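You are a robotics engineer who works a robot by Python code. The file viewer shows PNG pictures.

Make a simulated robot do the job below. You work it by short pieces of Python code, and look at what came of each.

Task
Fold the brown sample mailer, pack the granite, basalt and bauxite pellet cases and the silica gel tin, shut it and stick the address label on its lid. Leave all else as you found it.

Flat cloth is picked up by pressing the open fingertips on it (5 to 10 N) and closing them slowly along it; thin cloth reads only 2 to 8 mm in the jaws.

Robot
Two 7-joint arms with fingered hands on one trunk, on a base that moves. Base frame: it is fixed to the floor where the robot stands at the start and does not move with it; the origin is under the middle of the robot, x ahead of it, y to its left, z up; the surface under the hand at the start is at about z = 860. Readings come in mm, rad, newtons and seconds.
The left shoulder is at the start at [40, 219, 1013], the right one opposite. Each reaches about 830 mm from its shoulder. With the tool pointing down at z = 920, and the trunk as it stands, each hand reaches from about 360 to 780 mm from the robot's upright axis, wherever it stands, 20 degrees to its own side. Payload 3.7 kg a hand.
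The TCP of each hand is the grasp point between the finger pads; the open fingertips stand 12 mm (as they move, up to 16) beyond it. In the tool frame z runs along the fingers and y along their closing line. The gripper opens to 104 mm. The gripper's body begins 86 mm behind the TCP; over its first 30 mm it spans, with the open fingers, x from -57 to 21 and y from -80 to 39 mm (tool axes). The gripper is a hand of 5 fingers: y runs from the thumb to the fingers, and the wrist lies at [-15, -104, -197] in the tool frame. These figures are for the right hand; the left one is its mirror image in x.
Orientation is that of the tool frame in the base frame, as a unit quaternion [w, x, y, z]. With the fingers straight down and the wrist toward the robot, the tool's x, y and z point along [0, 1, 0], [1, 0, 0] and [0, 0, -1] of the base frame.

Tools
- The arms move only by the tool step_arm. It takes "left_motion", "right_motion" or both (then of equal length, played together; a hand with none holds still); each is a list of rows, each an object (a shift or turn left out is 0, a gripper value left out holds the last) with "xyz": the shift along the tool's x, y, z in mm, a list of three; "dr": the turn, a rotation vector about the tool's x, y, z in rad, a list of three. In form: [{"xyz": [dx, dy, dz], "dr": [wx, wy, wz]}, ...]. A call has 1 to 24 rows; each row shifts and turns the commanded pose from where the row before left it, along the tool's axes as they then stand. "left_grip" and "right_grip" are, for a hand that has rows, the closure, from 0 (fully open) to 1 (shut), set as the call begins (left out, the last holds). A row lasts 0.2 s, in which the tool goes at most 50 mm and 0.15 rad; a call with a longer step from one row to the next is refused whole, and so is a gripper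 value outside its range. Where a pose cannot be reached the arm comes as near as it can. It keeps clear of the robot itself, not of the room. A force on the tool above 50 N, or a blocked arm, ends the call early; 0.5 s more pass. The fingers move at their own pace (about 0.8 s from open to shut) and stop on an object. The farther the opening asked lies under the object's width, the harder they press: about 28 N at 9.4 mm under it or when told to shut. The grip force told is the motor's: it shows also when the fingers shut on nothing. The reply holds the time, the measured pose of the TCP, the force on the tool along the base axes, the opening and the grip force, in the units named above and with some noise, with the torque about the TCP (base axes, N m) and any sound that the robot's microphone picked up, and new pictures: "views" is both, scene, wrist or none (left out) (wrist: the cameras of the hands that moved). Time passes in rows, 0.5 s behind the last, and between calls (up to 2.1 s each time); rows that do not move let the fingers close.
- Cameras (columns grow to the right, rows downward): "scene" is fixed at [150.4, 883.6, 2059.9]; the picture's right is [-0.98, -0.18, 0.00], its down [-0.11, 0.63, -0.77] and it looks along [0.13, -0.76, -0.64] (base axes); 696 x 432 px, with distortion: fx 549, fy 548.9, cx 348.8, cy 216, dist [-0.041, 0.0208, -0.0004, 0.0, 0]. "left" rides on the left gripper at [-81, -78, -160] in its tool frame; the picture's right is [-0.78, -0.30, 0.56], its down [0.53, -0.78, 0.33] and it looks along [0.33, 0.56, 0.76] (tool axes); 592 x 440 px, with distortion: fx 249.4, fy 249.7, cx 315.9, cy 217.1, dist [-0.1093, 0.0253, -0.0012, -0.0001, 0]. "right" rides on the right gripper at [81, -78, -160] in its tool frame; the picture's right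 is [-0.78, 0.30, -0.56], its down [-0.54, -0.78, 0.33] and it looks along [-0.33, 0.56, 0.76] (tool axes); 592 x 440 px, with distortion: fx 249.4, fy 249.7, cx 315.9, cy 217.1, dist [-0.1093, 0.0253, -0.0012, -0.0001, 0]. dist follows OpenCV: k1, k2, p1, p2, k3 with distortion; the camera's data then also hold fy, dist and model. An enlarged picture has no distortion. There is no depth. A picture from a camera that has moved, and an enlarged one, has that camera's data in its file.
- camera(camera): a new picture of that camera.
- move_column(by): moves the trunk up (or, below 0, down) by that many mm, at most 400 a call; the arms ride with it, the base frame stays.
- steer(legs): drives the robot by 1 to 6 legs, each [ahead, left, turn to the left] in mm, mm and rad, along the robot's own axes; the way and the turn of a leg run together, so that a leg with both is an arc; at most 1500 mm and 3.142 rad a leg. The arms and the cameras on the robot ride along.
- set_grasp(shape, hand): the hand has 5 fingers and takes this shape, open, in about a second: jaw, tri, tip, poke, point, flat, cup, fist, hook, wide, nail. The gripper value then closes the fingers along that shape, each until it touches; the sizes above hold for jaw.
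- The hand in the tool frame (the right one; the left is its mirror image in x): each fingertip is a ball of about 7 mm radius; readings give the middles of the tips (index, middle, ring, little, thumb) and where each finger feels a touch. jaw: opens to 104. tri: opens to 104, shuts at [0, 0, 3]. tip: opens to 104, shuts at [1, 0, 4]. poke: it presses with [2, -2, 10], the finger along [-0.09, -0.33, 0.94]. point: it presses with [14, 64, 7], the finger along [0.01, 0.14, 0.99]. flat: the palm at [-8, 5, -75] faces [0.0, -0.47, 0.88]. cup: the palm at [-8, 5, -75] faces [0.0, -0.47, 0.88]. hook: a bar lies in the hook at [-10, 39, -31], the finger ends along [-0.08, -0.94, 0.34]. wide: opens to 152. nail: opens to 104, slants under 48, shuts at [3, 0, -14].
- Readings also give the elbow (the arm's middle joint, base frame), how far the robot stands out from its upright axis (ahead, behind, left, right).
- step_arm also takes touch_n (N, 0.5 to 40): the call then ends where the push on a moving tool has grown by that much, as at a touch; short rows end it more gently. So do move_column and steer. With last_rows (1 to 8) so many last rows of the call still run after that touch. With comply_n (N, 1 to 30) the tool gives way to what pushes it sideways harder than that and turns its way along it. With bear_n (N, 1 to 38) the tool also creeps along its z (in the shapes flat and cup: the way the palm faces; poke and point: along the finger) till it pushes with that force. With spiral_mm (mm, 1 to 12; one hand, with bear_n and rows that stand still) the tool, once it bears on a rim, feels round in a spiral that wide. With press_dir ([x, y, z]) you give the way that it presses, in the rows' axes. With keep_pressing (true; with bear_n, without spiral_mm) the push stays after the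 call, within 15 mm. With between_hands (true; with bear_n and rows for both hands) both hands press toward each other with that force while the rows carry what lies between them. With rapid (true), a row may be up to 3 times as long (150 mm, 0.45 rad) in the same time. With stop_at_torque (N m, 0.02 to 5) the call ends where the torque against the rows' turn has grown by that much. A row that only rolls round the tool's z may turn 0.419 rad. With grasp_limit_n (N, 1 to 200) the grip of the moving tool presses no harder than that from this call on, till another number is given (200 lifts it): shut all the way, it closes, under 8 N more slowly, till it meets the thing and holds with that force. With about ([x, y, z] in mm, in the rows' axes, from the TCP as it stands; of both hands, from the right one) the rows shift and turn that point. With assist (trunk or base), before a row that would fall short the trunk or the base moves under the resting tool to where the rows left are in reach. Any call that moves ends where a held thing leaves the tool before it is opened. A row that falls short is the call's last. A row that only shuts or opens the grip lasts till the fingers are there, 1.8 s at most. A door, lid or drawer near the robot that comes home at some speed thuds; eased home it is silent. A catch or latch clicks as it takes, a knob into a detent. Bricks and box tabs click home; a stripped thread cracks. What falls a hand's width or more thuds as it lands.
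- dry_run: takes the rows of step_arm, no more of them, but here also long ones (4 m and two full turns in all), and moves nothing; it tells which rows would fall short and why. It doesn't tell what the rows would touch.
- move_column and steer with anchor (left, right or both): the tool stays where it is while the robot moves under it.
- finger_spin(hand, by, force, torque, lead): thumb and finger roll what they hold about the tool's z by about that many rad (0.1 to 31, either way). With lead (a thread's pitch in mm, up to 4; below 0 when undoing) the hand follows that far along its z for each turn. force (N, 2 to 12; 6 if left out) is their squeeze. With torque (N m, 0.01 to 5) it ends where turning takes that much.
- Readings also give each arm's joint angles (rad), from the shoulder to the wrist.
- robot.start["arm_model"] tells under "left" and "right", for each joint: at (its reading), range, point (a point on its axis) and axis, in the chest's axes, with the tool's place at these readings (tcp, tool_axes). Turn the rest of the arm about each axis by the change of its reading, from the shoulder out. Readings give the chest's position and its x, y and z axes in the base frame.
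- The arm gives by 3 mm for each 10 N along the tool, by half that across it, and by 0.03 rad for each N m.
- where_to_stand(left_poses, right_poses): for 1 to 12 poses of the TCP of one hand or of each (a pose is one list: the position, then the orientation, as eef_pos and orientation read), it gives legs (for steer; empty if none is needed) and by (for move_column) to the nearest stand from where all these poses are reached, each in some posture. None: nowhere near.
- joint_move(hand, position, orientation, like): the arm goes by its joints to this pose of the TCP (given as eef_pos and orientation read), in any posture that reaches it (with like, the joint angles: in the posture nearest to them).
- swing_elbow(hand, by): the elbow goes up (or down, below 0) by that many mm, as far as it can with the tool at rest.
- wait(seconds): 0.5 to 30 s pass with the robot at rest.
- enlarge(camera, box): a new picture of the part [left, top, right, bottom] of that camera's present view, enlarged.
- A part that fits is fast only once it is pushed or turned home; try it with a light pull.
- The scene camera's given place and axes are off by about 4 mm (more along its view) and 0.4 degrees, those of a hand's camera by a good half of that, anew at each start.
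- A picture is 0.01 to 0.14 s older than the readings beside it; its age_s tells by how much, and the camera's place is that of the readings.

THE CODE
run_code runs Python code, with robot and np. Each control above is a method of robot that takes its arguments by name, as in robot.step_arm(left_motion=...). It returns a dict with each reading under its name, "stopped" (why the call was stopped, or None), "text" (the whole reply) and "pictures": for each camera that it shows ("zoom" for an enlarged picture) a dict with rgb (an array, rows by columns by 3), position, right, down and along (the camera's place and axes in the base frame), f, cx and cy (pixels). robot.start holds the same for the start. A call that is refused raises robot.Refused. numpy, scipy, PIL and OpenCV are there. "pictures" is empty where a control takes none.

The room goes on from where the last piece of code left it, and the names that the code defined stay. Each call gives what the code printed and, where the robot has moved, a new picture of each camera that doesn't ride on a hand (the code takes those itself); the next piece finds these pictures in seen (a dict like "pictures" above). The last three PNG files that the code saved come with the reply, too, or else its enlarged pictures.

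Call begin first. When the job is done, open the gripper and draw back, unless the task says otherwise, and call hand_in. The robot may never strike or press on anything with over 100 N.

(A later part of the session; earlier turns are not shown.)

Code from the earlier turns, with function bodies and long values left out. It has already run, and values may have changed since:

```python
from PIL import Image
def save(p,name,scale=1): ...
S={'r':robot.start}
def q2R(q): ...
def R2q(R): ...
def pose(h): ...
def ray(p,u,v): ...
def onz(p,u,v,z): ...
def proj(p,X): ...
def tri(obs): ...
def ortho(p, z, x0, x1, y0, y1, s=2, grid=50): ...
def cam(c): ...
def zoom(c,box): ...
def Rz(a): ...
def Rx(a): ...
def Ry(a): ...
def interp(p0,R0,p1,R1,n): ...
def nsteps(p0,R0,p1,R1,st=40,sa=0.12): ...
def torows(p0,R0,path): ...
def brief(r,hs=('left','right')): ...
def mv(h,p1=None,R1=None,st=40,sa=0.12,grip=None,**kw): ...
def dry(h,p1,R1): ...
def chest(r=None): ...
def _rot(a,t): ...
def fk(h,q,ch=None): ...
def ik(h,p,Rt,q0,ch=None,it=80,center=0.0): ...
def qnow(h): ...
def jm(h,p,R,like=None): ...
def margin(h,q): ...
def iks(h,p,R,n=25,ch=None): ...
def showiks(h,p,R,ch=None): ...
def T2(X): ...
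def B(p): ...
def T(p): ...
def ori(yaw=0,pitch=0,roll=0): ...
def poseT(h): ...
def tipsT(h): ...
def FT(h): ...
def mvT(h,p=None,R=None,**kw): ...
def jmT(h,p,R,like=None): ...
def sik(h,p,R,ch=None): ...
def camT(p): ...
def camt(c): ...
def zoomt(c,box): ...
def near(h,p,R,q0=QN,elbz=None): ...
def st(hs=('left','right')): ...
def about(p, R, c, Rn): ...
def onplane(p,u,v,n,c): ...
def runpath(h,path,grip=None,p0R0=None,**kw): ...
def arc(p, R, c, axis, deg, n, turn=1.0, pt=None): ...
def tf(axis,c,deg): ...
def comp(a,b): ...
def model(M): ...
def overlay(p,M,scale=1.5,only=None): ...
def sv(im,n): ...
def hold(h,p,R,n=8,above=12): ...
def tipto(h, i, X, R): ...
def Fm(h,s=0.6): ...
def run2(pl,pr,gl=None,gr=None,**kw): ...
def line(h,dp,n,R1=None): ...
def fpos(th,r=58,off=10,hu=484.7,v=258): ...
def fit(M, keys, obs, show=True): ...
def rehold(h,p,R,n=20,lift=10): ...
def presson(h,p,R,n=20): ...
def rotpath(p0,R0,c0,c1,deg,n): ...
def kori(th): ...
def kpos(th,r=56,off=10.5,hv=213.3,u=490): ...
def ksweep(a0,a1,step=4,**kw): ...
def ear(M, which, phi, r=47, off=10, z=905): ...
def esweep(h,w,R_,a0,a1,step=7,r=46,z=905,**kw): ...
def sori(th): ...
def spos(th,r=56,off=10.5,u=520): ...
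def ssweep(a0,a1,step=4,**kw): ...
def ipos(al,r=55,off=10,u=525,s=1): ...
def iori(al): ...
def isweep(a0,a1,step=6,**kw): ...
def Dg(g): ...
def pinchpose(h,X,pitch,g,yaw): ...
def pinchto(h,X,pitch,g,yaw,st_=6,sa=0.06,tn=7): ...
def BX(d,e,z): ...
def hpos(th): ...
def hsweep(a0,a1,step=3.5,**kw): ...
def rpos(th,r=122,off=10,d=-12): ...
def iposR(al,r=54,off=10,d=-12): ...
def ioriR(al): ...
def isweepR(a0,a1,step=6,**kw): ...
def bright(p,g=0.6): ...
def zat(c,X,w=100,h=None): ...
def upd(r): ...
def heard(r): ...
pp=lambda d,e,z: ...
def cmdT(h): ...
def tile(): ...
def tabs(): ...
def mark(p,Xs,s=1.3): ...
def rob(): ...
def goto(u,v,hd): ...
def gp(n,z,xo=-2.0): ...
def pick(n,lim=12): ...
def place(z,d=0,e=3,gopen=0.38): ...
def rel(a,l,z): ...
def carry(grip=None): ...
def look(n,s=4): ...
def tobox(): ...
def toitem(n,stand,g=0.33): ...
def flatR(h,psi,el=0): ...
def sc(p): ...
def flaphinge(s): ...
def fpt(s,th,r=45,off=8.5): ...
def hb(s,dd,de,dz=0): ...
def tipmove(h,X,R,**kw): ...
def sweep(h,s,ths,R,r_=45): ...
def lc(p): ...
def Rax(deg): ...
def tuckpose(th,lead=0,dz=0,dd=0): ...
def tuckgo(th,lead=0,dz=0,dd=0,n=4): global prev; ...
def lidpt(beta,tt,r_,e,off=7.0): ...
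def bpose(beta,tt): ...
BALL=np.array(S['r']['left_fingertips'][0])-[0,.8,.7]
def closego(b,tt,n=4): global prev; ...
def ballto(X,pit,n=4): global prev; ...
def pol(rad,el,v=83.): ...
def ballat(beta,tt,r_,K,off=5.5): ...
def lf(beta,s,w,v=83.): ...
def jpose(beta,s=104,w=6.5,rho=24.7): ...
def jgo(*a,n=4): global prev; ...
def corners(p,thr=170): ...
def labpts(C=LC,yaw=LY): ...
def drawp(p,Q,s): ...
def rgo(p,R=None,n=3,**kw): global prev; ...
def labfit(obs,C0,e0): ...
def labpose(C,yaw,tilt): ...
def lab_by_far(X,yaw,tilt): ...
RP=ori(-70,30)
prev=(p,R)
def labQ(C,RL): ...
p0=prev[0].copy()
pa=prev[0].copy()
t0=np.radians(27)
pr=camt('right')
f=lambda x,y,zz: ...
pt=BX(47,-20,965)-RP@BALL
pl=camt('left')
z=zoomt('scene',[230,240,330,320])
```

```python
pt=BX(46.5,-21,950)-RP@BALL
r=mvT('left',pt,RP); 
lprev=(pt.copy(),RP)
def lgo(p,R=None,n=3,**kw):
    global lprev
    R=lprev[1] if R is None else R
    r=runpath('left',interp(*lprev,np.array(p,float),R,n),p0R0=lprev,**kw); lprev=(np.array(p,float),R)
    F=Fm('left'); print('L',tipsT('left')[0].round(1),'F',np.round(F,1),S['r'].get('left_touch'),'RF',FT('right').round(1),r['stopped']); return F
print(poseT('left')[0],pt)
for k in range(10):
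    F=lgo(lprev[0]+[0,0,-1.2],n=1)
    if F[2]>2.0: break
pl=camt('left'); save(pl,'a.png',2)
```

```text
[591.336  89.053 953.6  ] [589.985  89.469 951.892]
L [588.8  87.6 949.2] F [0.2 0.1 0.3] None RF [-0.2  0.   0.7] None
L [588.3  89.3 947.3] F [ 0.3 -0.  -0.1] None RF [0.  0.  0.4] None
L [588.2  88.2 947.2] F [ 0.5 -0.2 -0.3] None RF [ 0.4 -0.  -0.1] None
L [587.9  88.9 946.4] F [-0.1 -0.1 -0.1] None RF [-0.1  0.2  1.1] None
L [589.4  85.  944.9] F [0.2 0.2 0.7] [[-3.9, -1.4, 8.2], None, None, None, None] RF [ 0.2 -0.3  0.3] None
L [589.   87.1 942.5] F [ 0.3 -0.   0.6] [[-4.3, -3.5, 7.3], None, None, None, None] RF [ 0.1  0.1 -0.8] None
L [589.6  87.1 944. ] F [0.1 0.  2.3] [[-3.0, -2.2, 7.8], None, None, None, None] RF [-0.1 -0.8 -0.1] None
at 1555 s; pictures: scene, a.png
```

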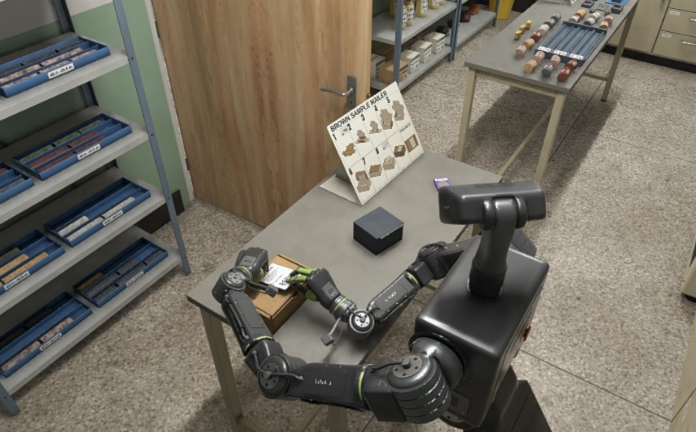

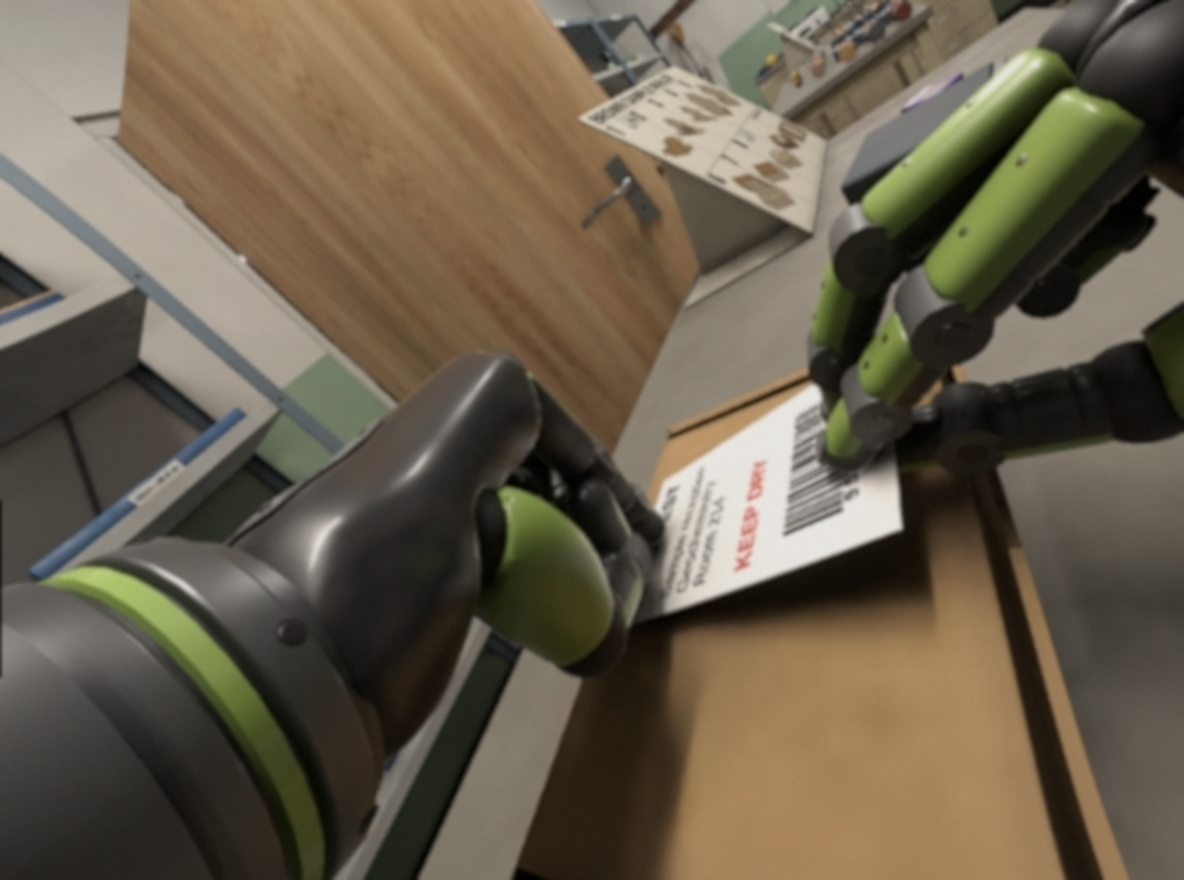

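```python
F=lgo(lprev[0]+[0,0,-0.8],n=1)
F=rgo(prev[0]+[0,0,2.0],n=3,grip=0.91)
st('right')
for k in range(6):
    F=rgo(prev[0]+[-4,0,0],n=2)
    print('   LF',FT('left').round(1))
    if np.linalg.norm(F)>3: break
pl=camt('left'); save(pl,'a.png',2)
z=zoomt('scene',[230,240,330,320]); save(z,'c.png',1.5)
```

```text
L [589.6  87.2 943.8] F [ 0.7 -0.   2.7] [[-3.1, -2.1, 8.1], None, None, None, None] RF [-0.3  0.1  0.2] None
[494.3  90.6 962.3] F [-0.1 -0.1 -0.6] [-0.01 -0.01  0.02] 4.6 [None, None, None, None, [0.5, -4.0, 1.9]] None
right tri p [494.3  90.6 962.3] z [ 0.95 -0.02 -0.31] y [ 0.31 -0.08  0.95] F [ 1.2 -0.6 -1.8] gap 4.6 gf 0.1 idx [502.6  97.2 969.8] th [492.5  92.  950.1] qm 0.56 elb [ 190. -188.  976.]
  >> left_mean force: [0.55, -1.57, 4.97] | left_touch: [[-5.4, -3.1, 8.7], -, -, -, -] | right_mean force: [-0.17, -0.03, -0.6] | right_touch: [-, -, -, -, [0.5, -4.0, 1.9]]
[489.7  91.4 960.8] F [ 0.2  0.  -0.5] [ 0.    0.   -0.01] 5.1 [None, None, None, None, [1.1, -4.6, 1.1]] None
   LF [0.4 1.9 5.5]
[487.8  91.5 961.4] F [ 0.2 -0.2 -1. ] [-0.02 -0.01  0.01] 5.0 [None, None, None, None, [0.2, -5.0, 1.4]] None
   LF [2.2 0.5 5.9]
[482.5  91.9 961.7] F [-0.2 -0.1 -0.6] [ 0.04 -0.03  0.  ] 4.3 [None, None, None, None, [1.0, -6.1, 5.1]] None
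   LF [ 1.2 -0.3  6.6]
[479.1  90.8 961.1] F [-1.3 -0.1 -0.3] [ 0.    0.01 -0.01] 6.9 [None, None, None, None, [-3.3, -11.6, 11.3]] None
   LF [ 0.4 -0.2  4.7]
[474.9  91.4 962.3] F [-0.1  0.1  0.1] [ 0.    0.02 -0.04] 10.9 None None
   LF [-0.2  0.3  4.1]
[471.7  91.5 961.4] F [ 0.2  0.  -0.1] [-0.01 -0.04  0.04] 10.2 None None
   LF [ 1.  -1.4  3.6]
at 1571 s; pictures: scene, a.png, c.png
```

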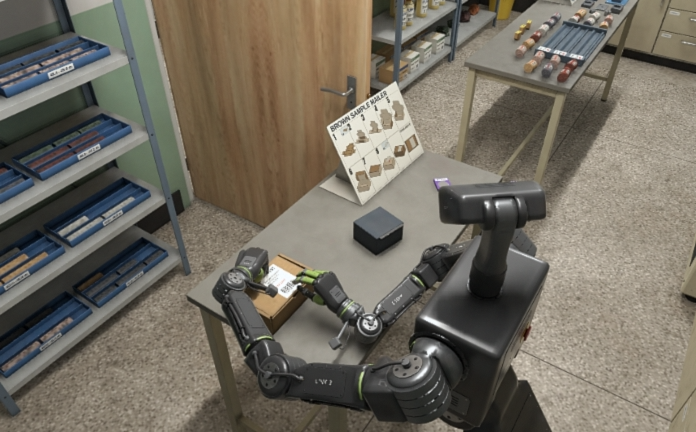

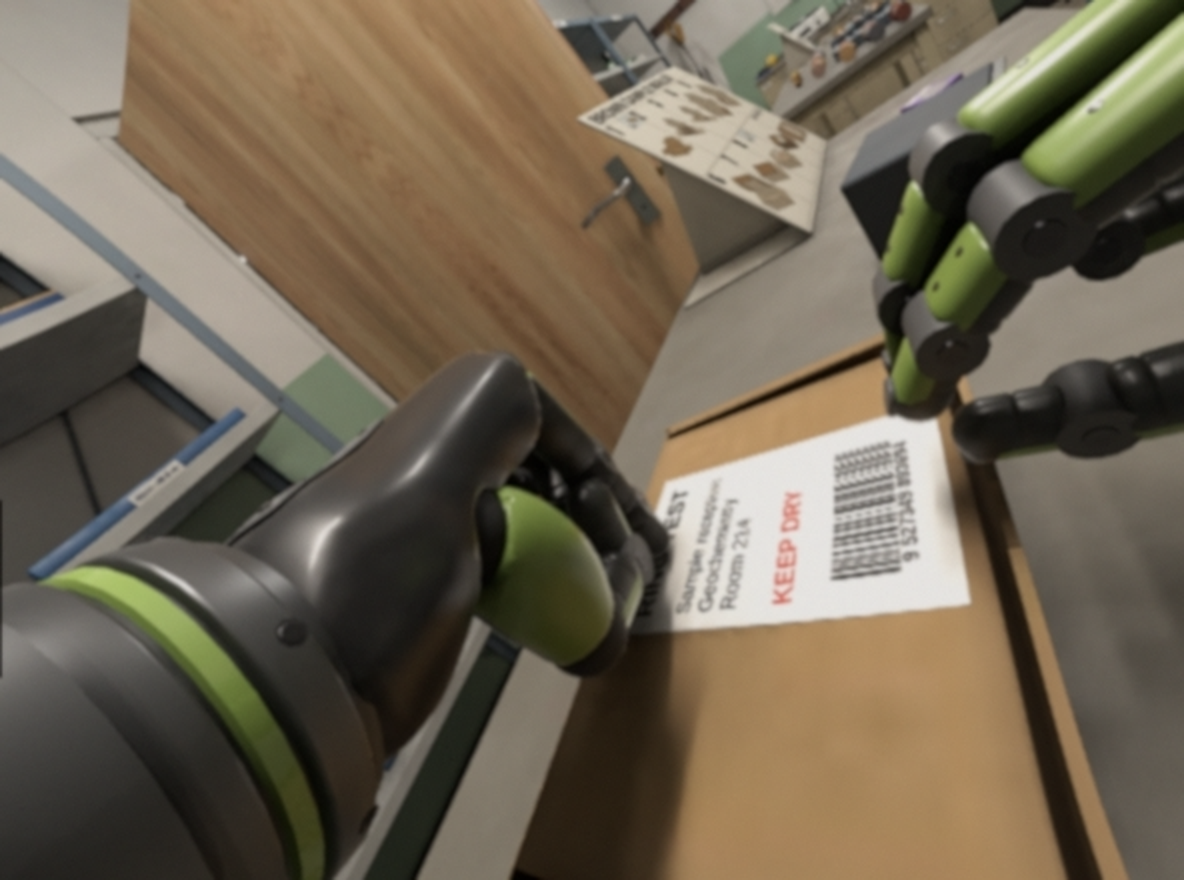

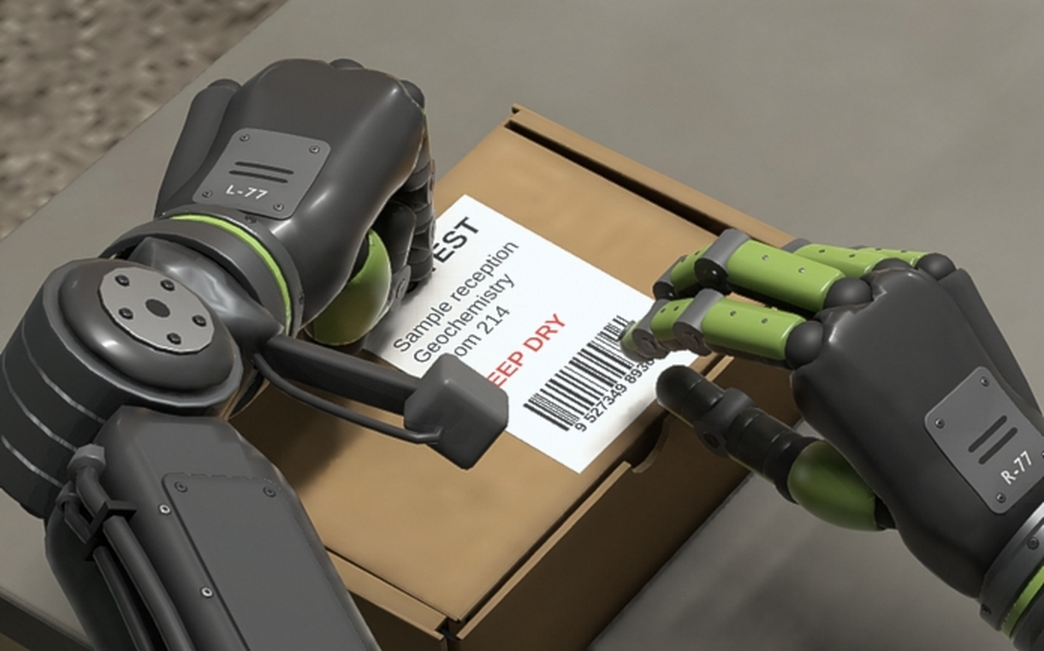

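```python
F=rgo(prev[0]+[-15,0,25],n=2)
F=rgo(prev[0]+[-10,-60,70],n=4)
st('right')
# press a bit more at the far edge first
for k in range(4):
    F=lgo(lprev[0]+[0,0,-1.0],n=1)
    if F[2]>7.0: break
F=lgo(lprev[0]+[0,0,25],n=2)
F=lgo(lprev[0]+[0,70,60],n=3)
pl=camt('left'); save(pl,'a.png',2)
pr=camt('right'); save(pr,'b.png',2)
z=zoomt('scene',[230,250,330,335]); save(z,'c.png',1.5)
```

```text
[455.4  92.2 986. ] F [0.2 0.3 0. ] [-0.02  0.02  0.  ] 10.2 None None
[ 446.2   30.  1055.1] F [ 0.  -0.1  0.3] [0.02 0.03 0.02] 10.2 None None
right tri p [ 446.2   30.  1055.1] z [ 0.95 -0.02 -0.31] y [ 0.31 -0.08  0.95] F [0.6 0.4 0.5] gap 10.2 gf 0.1 idx [ 453.8   38.7 1064.9] th [ 445.2   30.6 1042. ] qm 0.35 elb [ 174. -262. 1009.]
  >> left_mean force: [0.32, -0.8, 3.62] | left_touch: [[-4.9, -5.0, 8.0], -, -, -, -] | right_mean force: [-0.03, -0.09, 0.3]
L [584.4  93.  941.9] F [ 0.7 -1.4  4.5] [[-5.7, -5.8, 8.3], None, None, None, None] RF [ 0.7 -0.1  0.5] None
L [582.9  93.9 942.1] F [-0.6 -0.3  6.4] [[-5.2, -7.3, 6.7], None, None, None, None] RF [-0.7 -0.5 -0.3] None
L [584.5  92.2 941.8] F [-2.6  1.6  8.2] [[-5.0, -4.6, 7.9], None, None, None, None] RF [ 0.1 -0.3  0.7] None
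L [587.8  85.4 962.7] F [ 0.1 -0.  -0.1] None RF [-0.1  0.3 -0.6] None
L [ 589.6  156.  1024. ] F [-0.1 -0.1  0.2] None RF [ 0.6 -0.7  0.2] None
at 1581 s; pictures: scene, a.png, b.png, c.png
```

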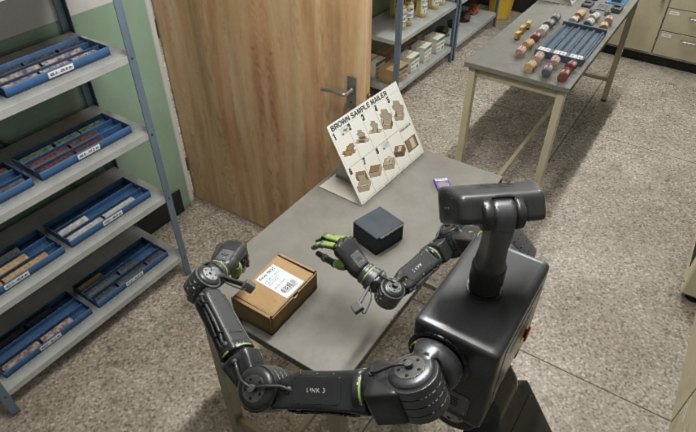

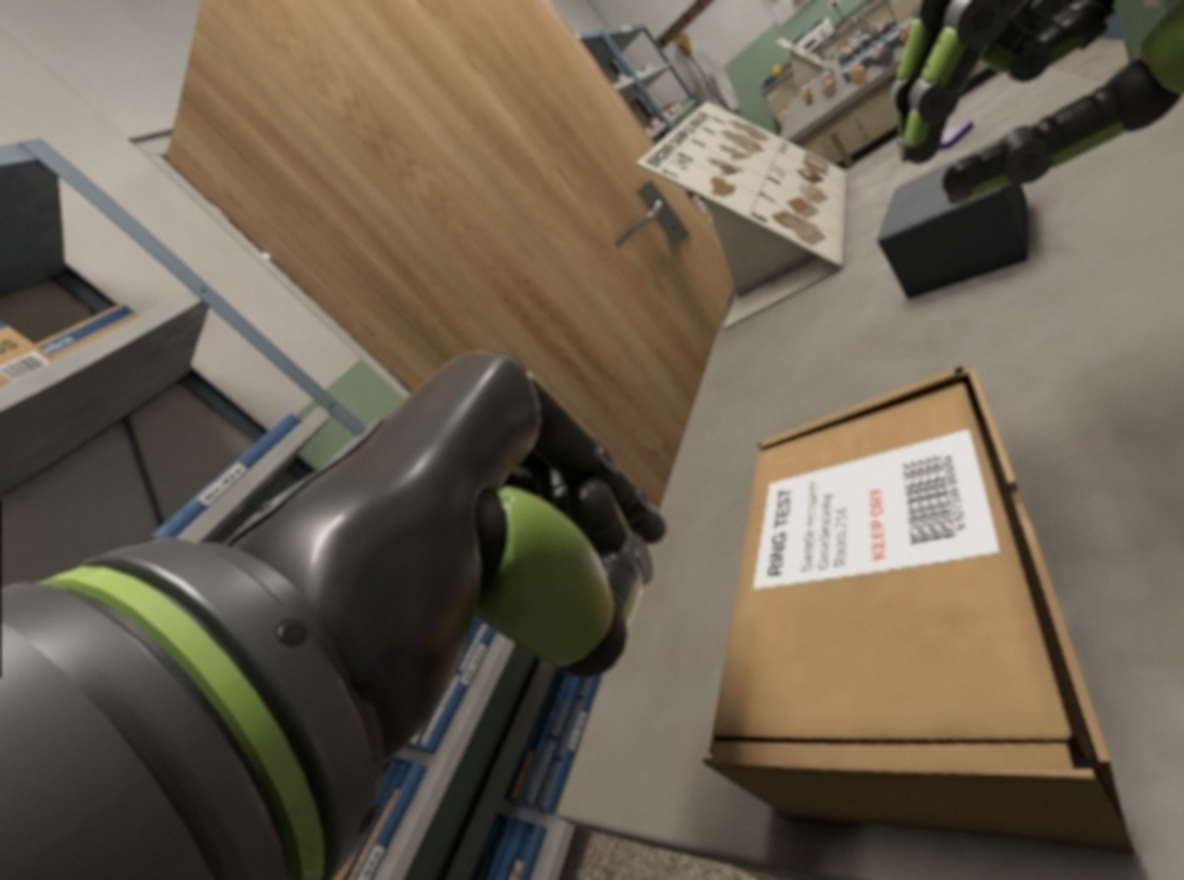

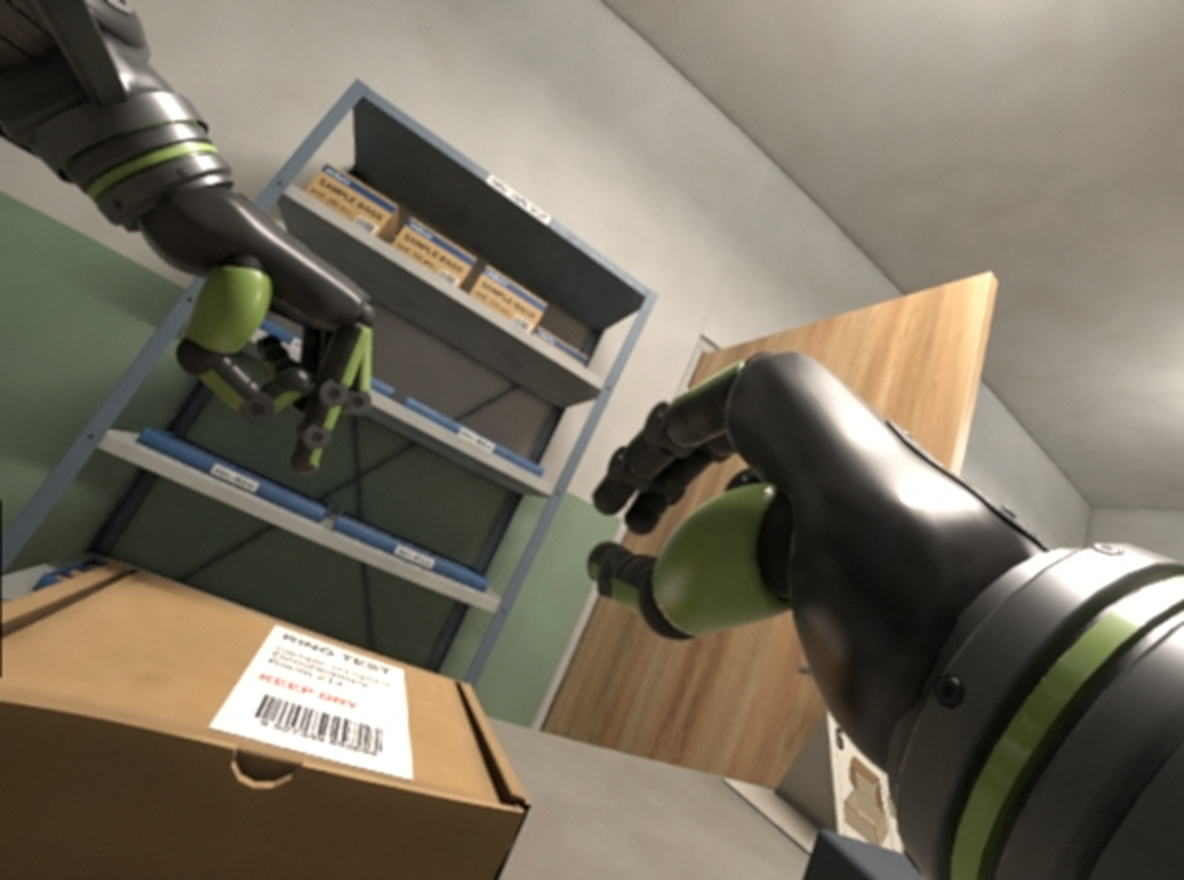

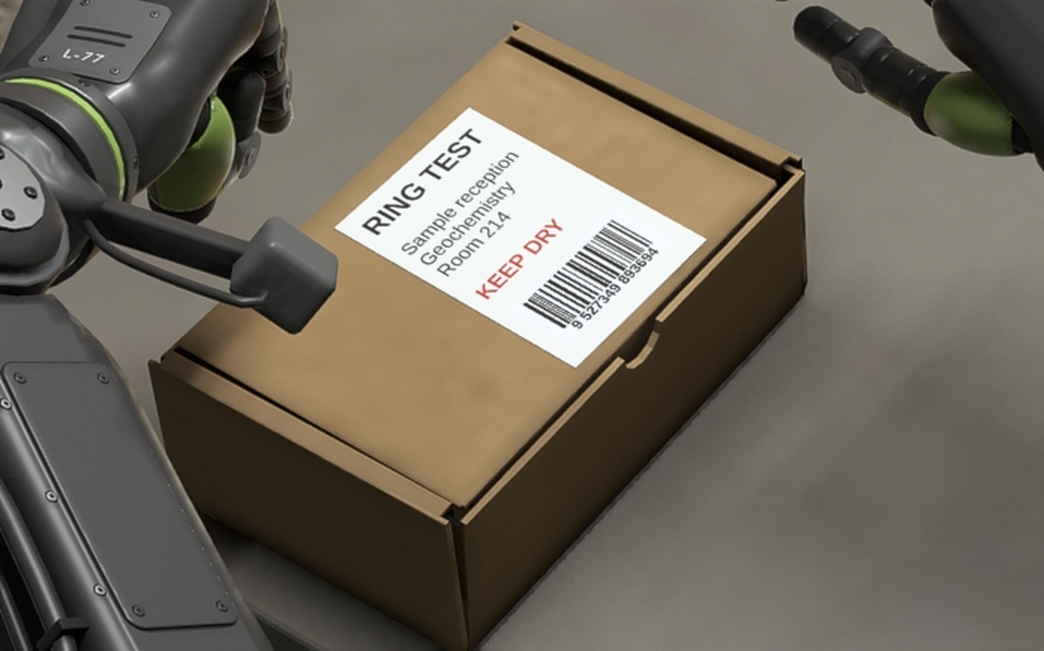

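```python
f=lambda x,y,zz: onz(z,(x+.5)/1.5-.5,(y+.5)/1.5-.5,zz).round(1)
print([f(*q,935.3) for q in [(334,224),(470,107),(706,239),(577,368)]])
print([f(*q,935.) for q in [(181,347),(507,42),(777,186),(462,507)]])
def press(d,e,Fmax=5,zmin=934,z0=947):
    lgo(BX(d,e,965)-RP@BALL,n=4)
    lgo(BX(d,e,z0)-RP@BALL,n=2)
    while True:
        F=lgo(lprev[0]+[0,0,-1.5],n=1)
        if F[2]>Fmax or (lprev[0]+RP@BALL)[2]<zmin: break
    upd(robot.wait(seconds=0.8))
    lgo(BX(d,e,965)-RP@BALL,n=2)
press(38,4)
press(38,-44)
press(-2,-20,zmin=932)
pl=camt('left'); save(pl,'a.png',2)
pr=camt('right'); save(pr,'b.png',2)
z=zoomt('scene',[230,250,330,335]); save(z,'c.png',1.5)
```

```text
[array([597.4, 122.5, 935.3]), array([594.4,  47.6, 935.3]), array([478.2,  53.2, 935.3]), array([478.9, 128.7, 935.3])]
[array([603.6, 198.5, 935. ]), array([605.3,  12. , 935. ]), array([472.5,  16.9, 935. ]), array([472.8, 200.1, 935. ])]
L [580.9 110.7 964.8] F [ 0.3  0.1 -0.1] None RF [ 0.4  0.3 -0.9] None
L [581.2 110.3 948.1] F [-0.2 -0.2 -0.3] None RF [-0.4 -0.4  1.1] None
L [580.8 111.2 946.7] F [-0.2  0.  -0.5] None RF [-0.  -0.7 -0.6] None
L [580.8 111.3 945. ] F [ 0.3 -0.  -0.3] None RF [-0.4  0.6  0.6] None
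L [581.5 109.2 943.4] F [-0.3  0.2  0.1] None RF [-0.6  0.5 -0.8] None
L [581.  110.1 943.7] F [0.3 0.3 0.2] None RF [0.4 0.5 0.5] None
L [582.2 110.1 943. ] F [-0.1 -0.   1. ] [[-1.6, -1.8, 8.5], None, None, None, None] RF [ 0.   0.7 -0.9] None
L [580.9 111.2 942.4] F [-0.2  0.3  2.9] [[-2.2, -1.9, 8.2], None, None, None, None] RF [-0.4  0.1 -0.5] None
L [581.  110.9 942.3] F [-0.1  0.4  4.9] [[-3.1, 1.3, 9.2], None, None, None, None] RF [-0.2  0.3 -1.1] None
L [581.  110.9 942.1] F [-0.4  0.3  7.5] [[-3.2, 0.4, 9.9], None, None, None, None] RF [0.4 0.2 0. ] None
L [580.9 110.9 966.6] F [-0.1 -0.2  0. ] None RF [-0.1  0.8 -0.2] None
L [579.8  64.4 967.1] F [-0.   0.2  0.2] None RF [-0.5 -0.3 -0.5] None
L [579.5  63.6 949.5] F [-0.2 -0.1 -0.1] None RF [-0.1 -0.2  0.1] None
L [581.   63.3 948.8] F [-0.   0.2  0.1] None RF [-0.6 -0.1  0.3] None
L [580.8  63.5 945.2] F [-0.1  0.3 -0.3] None RF [-0.   1.3  0. ] None
L [579.9  62.5 944.4] F [-0.7  0.2 -0.3] None RF [-0.   0.3  0.8] None
L [580.7  62.5 944.6] F [ 0.4  0.3 -0.2] None RF [-0.1 -0.2  0.1] None
L [581.1  62.2 941.2] F [-0.3  0.2  0.5] [[-1.8, -1.1, 9.1], None, None, None, None] RF [ 0.2 -0.  -1.4] None
L [580.   62.9 940.6] F [-0.2  0.4  3.7] [[-4.6, 2.7, 9.5], None, None, None, None] RF [-0.2 -0.3  0.6] None
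L [576.8  67.7 940.8] F [ 1.3 -1.8  5.9] [[-8.5, -3.7, 8.6], None, None, None, None] RF [ 0.6  0.7 -1.5] None
L [579.4  66.2 964.9] F [-0.3 -0.1 -0.2] None RF [ 0.2 -0.   0.1] None
L [540.9  90.6 965. ] F [-0.1  0.3 -0. ] None RF [-0.3  0.6 -1.2] None
L [540.7  91.2 947.5] F [0.1 0.2 0. ] None RF [ 0.1  0.4 -0.3] None
L [542.2  90.4 947.1] F [-0.3  0.2 -0. ] None RF [-0.4  0.2 -0.3] None
L [540.4  90.6 944.7] F [-0.1  0.1  0.1] None RF [ 0.7  0.5 -0.5] None
L [540.5  90.9 943.5] F [-0.3  0.2  0. ] None RF [0.1 0.1 0.9] None
L [540.5  90.7 940.6] F [-0.1 -0.1 -0.1] None RF [ 0.2 -0.3  0.1] None
L [539.5  91.2 939.9] F [-0.1  0.2 -0.2] None RF [ 0.6 -0.5 -0.2] None
L [540.7  89.5 940.7] F [-0.1  0.5  0.9] [[-2.4, -1.2, 7.7], None, None, None, None] RF [ 0.1 -0.1 -0.1] None
L [541.1  87.8 939.5] F [-0.1  0.5  2. ] [[-1.8, -1.7, 7.9], None, None, None, None] RF [-0.2  0.3 -0.5] None
L [539.6  89.5 939.6] F [-0.1  0.4  3.7] [[-1.8, -2.9, 6.9], None, None, None, None] RF [0.1 0.1 0. ] None
L [540.   88.  940.7] F [-1.2  1.1  6.5] [[-4.6, 2.9, 10.4], None, None, None, None] RF [ 0.2  0.4 -0.5] None
L [538.7  88.8 968. ] F [ 0.1 -0.1  0. ] None RF [-0.6  0.4  0.6] None
at 1626 s; pictures: scene, a.png, b.png, c.png
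```

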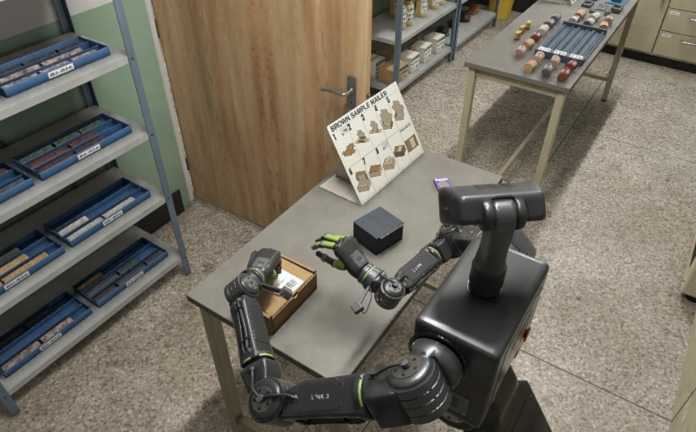

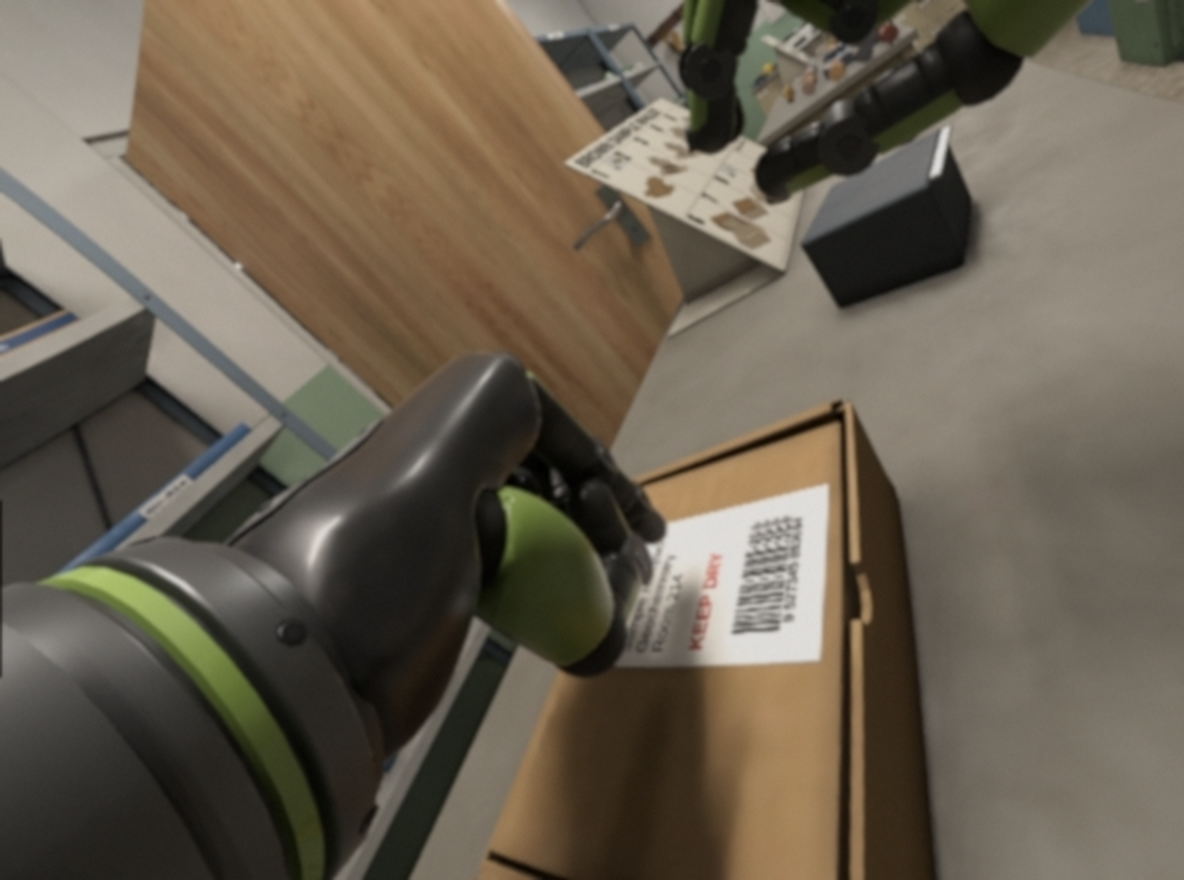

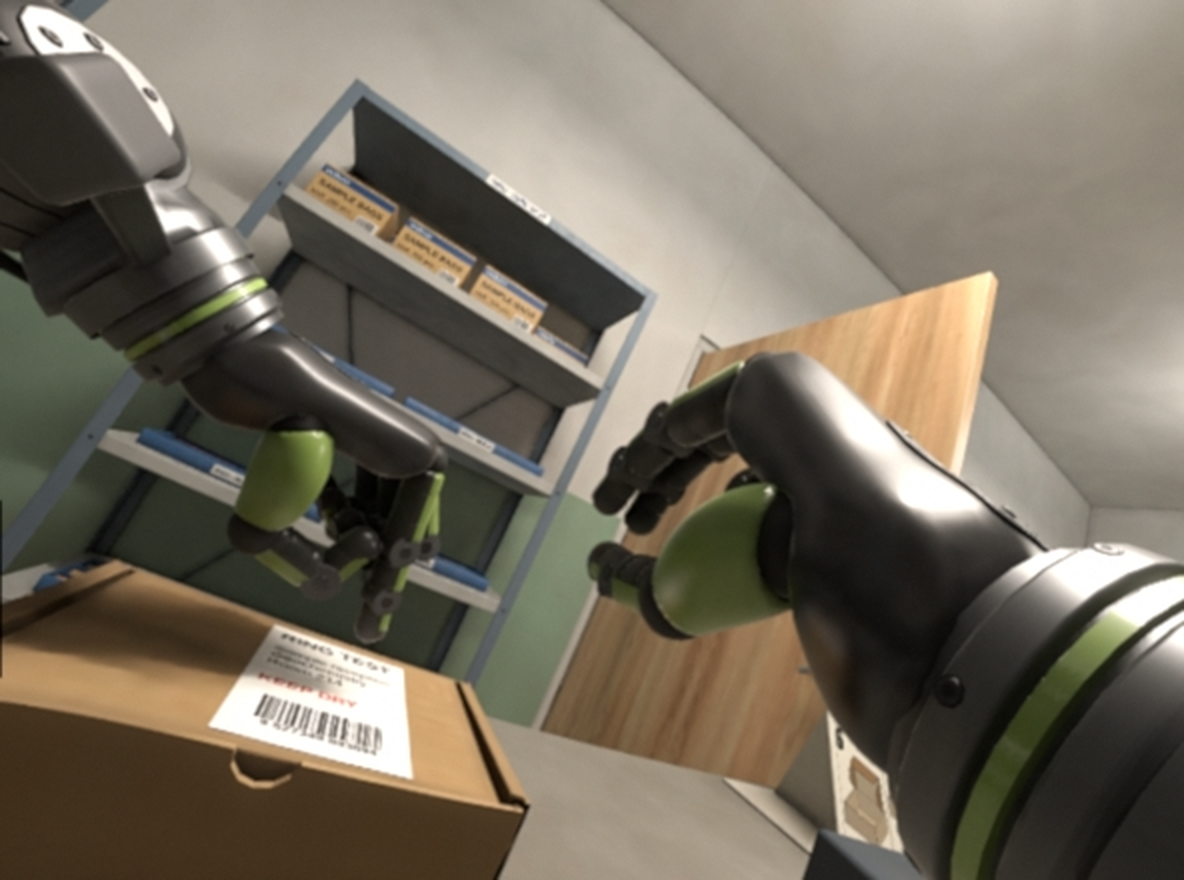

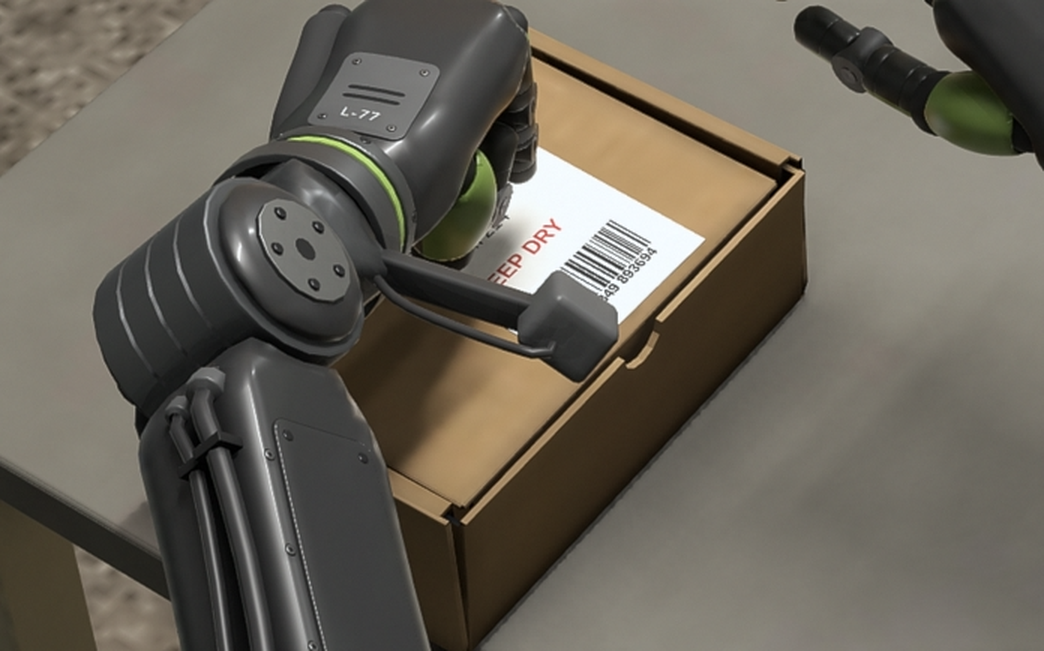

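```python
def lq(p,R=None,n=3,**kw):
    global lprev
    R=lprev[1] if R is None else R
    r=runpath('left',interp(*lprev,np.array(p,float),R,n),p0R0=lprev,**kw); lprev=(np.array(p,float),R); return r
def press(d,e,Fmax=8,zmin=926,z0=943,hold=1.5):
    lq(BX(d,e,965)-RP@BALL,n=4)
    lq(BX(d,e,z0)-RP@BALL,n=2)
    while True:
        lq(lprev[0]+[0,0,-1.5],n=1); F=Fm('left',0.5)
        if F[2]>Fmax or (lprev[0]+RP@BALL)[2]<zmin: break
    F=Fm('left',hold); print((d,e),tipsT('left')[0].round(1),F.round(1))
    lq(BX(d,e,965)-RP@BALL,n=2)
press(-44,4); press(-44,-42); press(-44,-19)
press(-2,-20,Fmax=11,hold=2.5)
lq(BX(20,90,1040)-RP@BALL,n=5)
pl=camt('left'); save(pl,'a.png',2)
pr=camt('right'); save(pr,'b.png',2)
z=zoomt('scene',[230,250,330,335]); save(z,'c.png',1.5)
```

```text
(-44, 4) [498.4 111.9 938.6] [-1.4  1.   8.3]
(-44, -42) [499.3  63.4 938. ] [-0.8  1.2  9.8]
(-44, -19) [499.   86.5 937.7] [-2.8  2.9  9. ]
(-2, -20) [540.2  85.8 938.9] [-1.   1.1 11.4]
at 1687 s; pictures: scene, a.png, b.png, c.png
```

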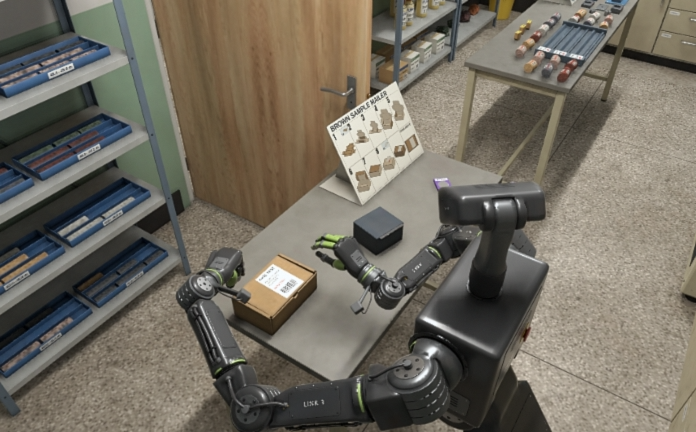

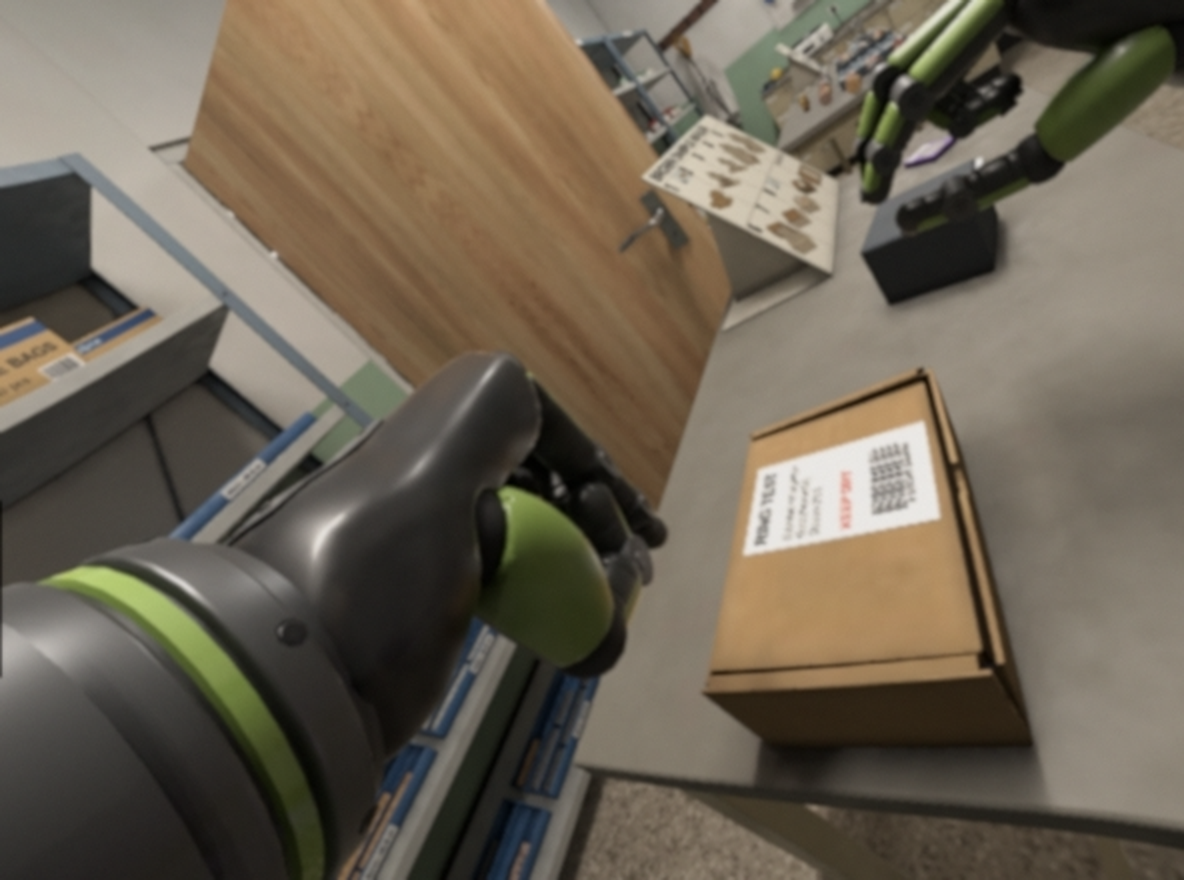

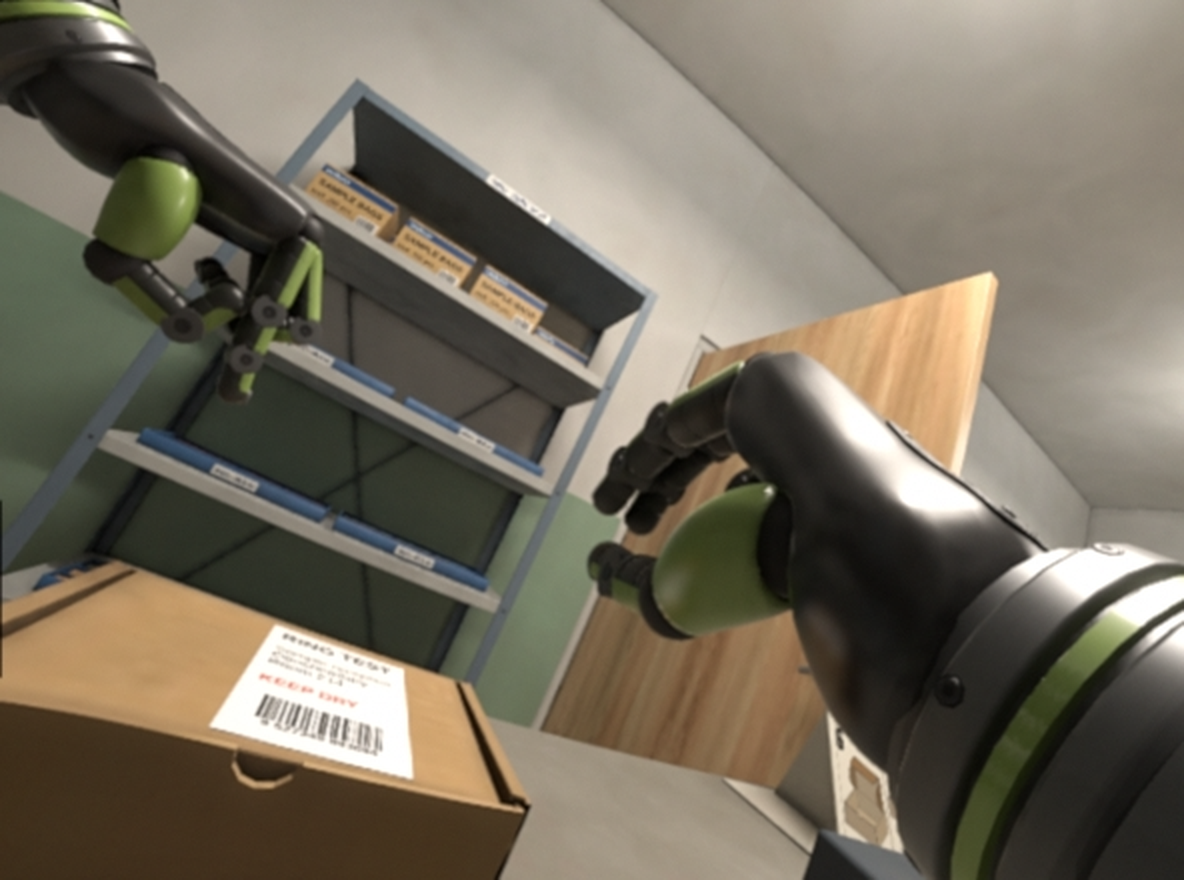

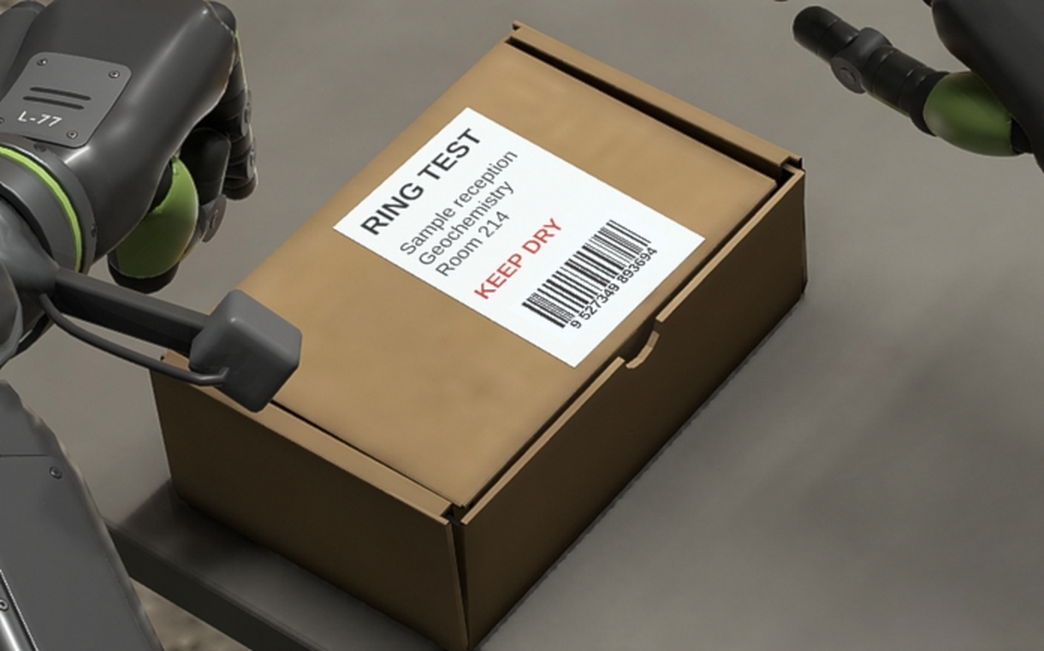

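```python
zb=zoomt('scene',[230,250,330,335])
lq(BX(-2,0,965)-RP@BALL,n=5)
lq(BX(-2,0,943)-RP@BALL,n=2)
for k in range(10):
    lq(lprev[0]+[0,0,-1.0],n=1); F=Fm('left',0.5)
    if F[2]>2.0: break
print(F, tipsT('left')[0])
for k in range(7):
    lq(lprev[0]+[0,-3.0,0],n=1); F=Fm('left',0.5); print(tipsT('left')[0].round(1),F.round(1))
    if F[2]>9: break
lq(lprev[0]+[0,0,25],n=2)
lq(BX(20,90,1040)-RP@BALL,n=5)
za=zoomt('scene',[230,250,330,335]); save(za,'c.png',1.5)
d=np.abs(za['rgb'].astype(int)-zb['rgb'].astype(int)).max(2)
Image.fromarray(np.clip(d*3,0,255).astype(np.uint8)).save('a.png')
```

```text
[-0.773 -0.429  2.09 ] [541.484 106.893 940.181]
[541.4 103.6 941.2] [-0.2  1.   3.2]
[543.  101.2 939. ] [0.3 1.3 3.7]
[539.6  99.6 939.5] [ 1.4 -0.3  3.2]
[540.   98.9 939.2] [ 1.2 -0.   4.5]
[540.9  98.9 941.4] [1.3 0.9 5.1]
[537.7  97.4 940.5] [0.9 1.8 5. ]
[536.6  93.5 940.2] [-0.1  1.   4.5]
at 1706 s; pictures: scene, c.png, a.png
```

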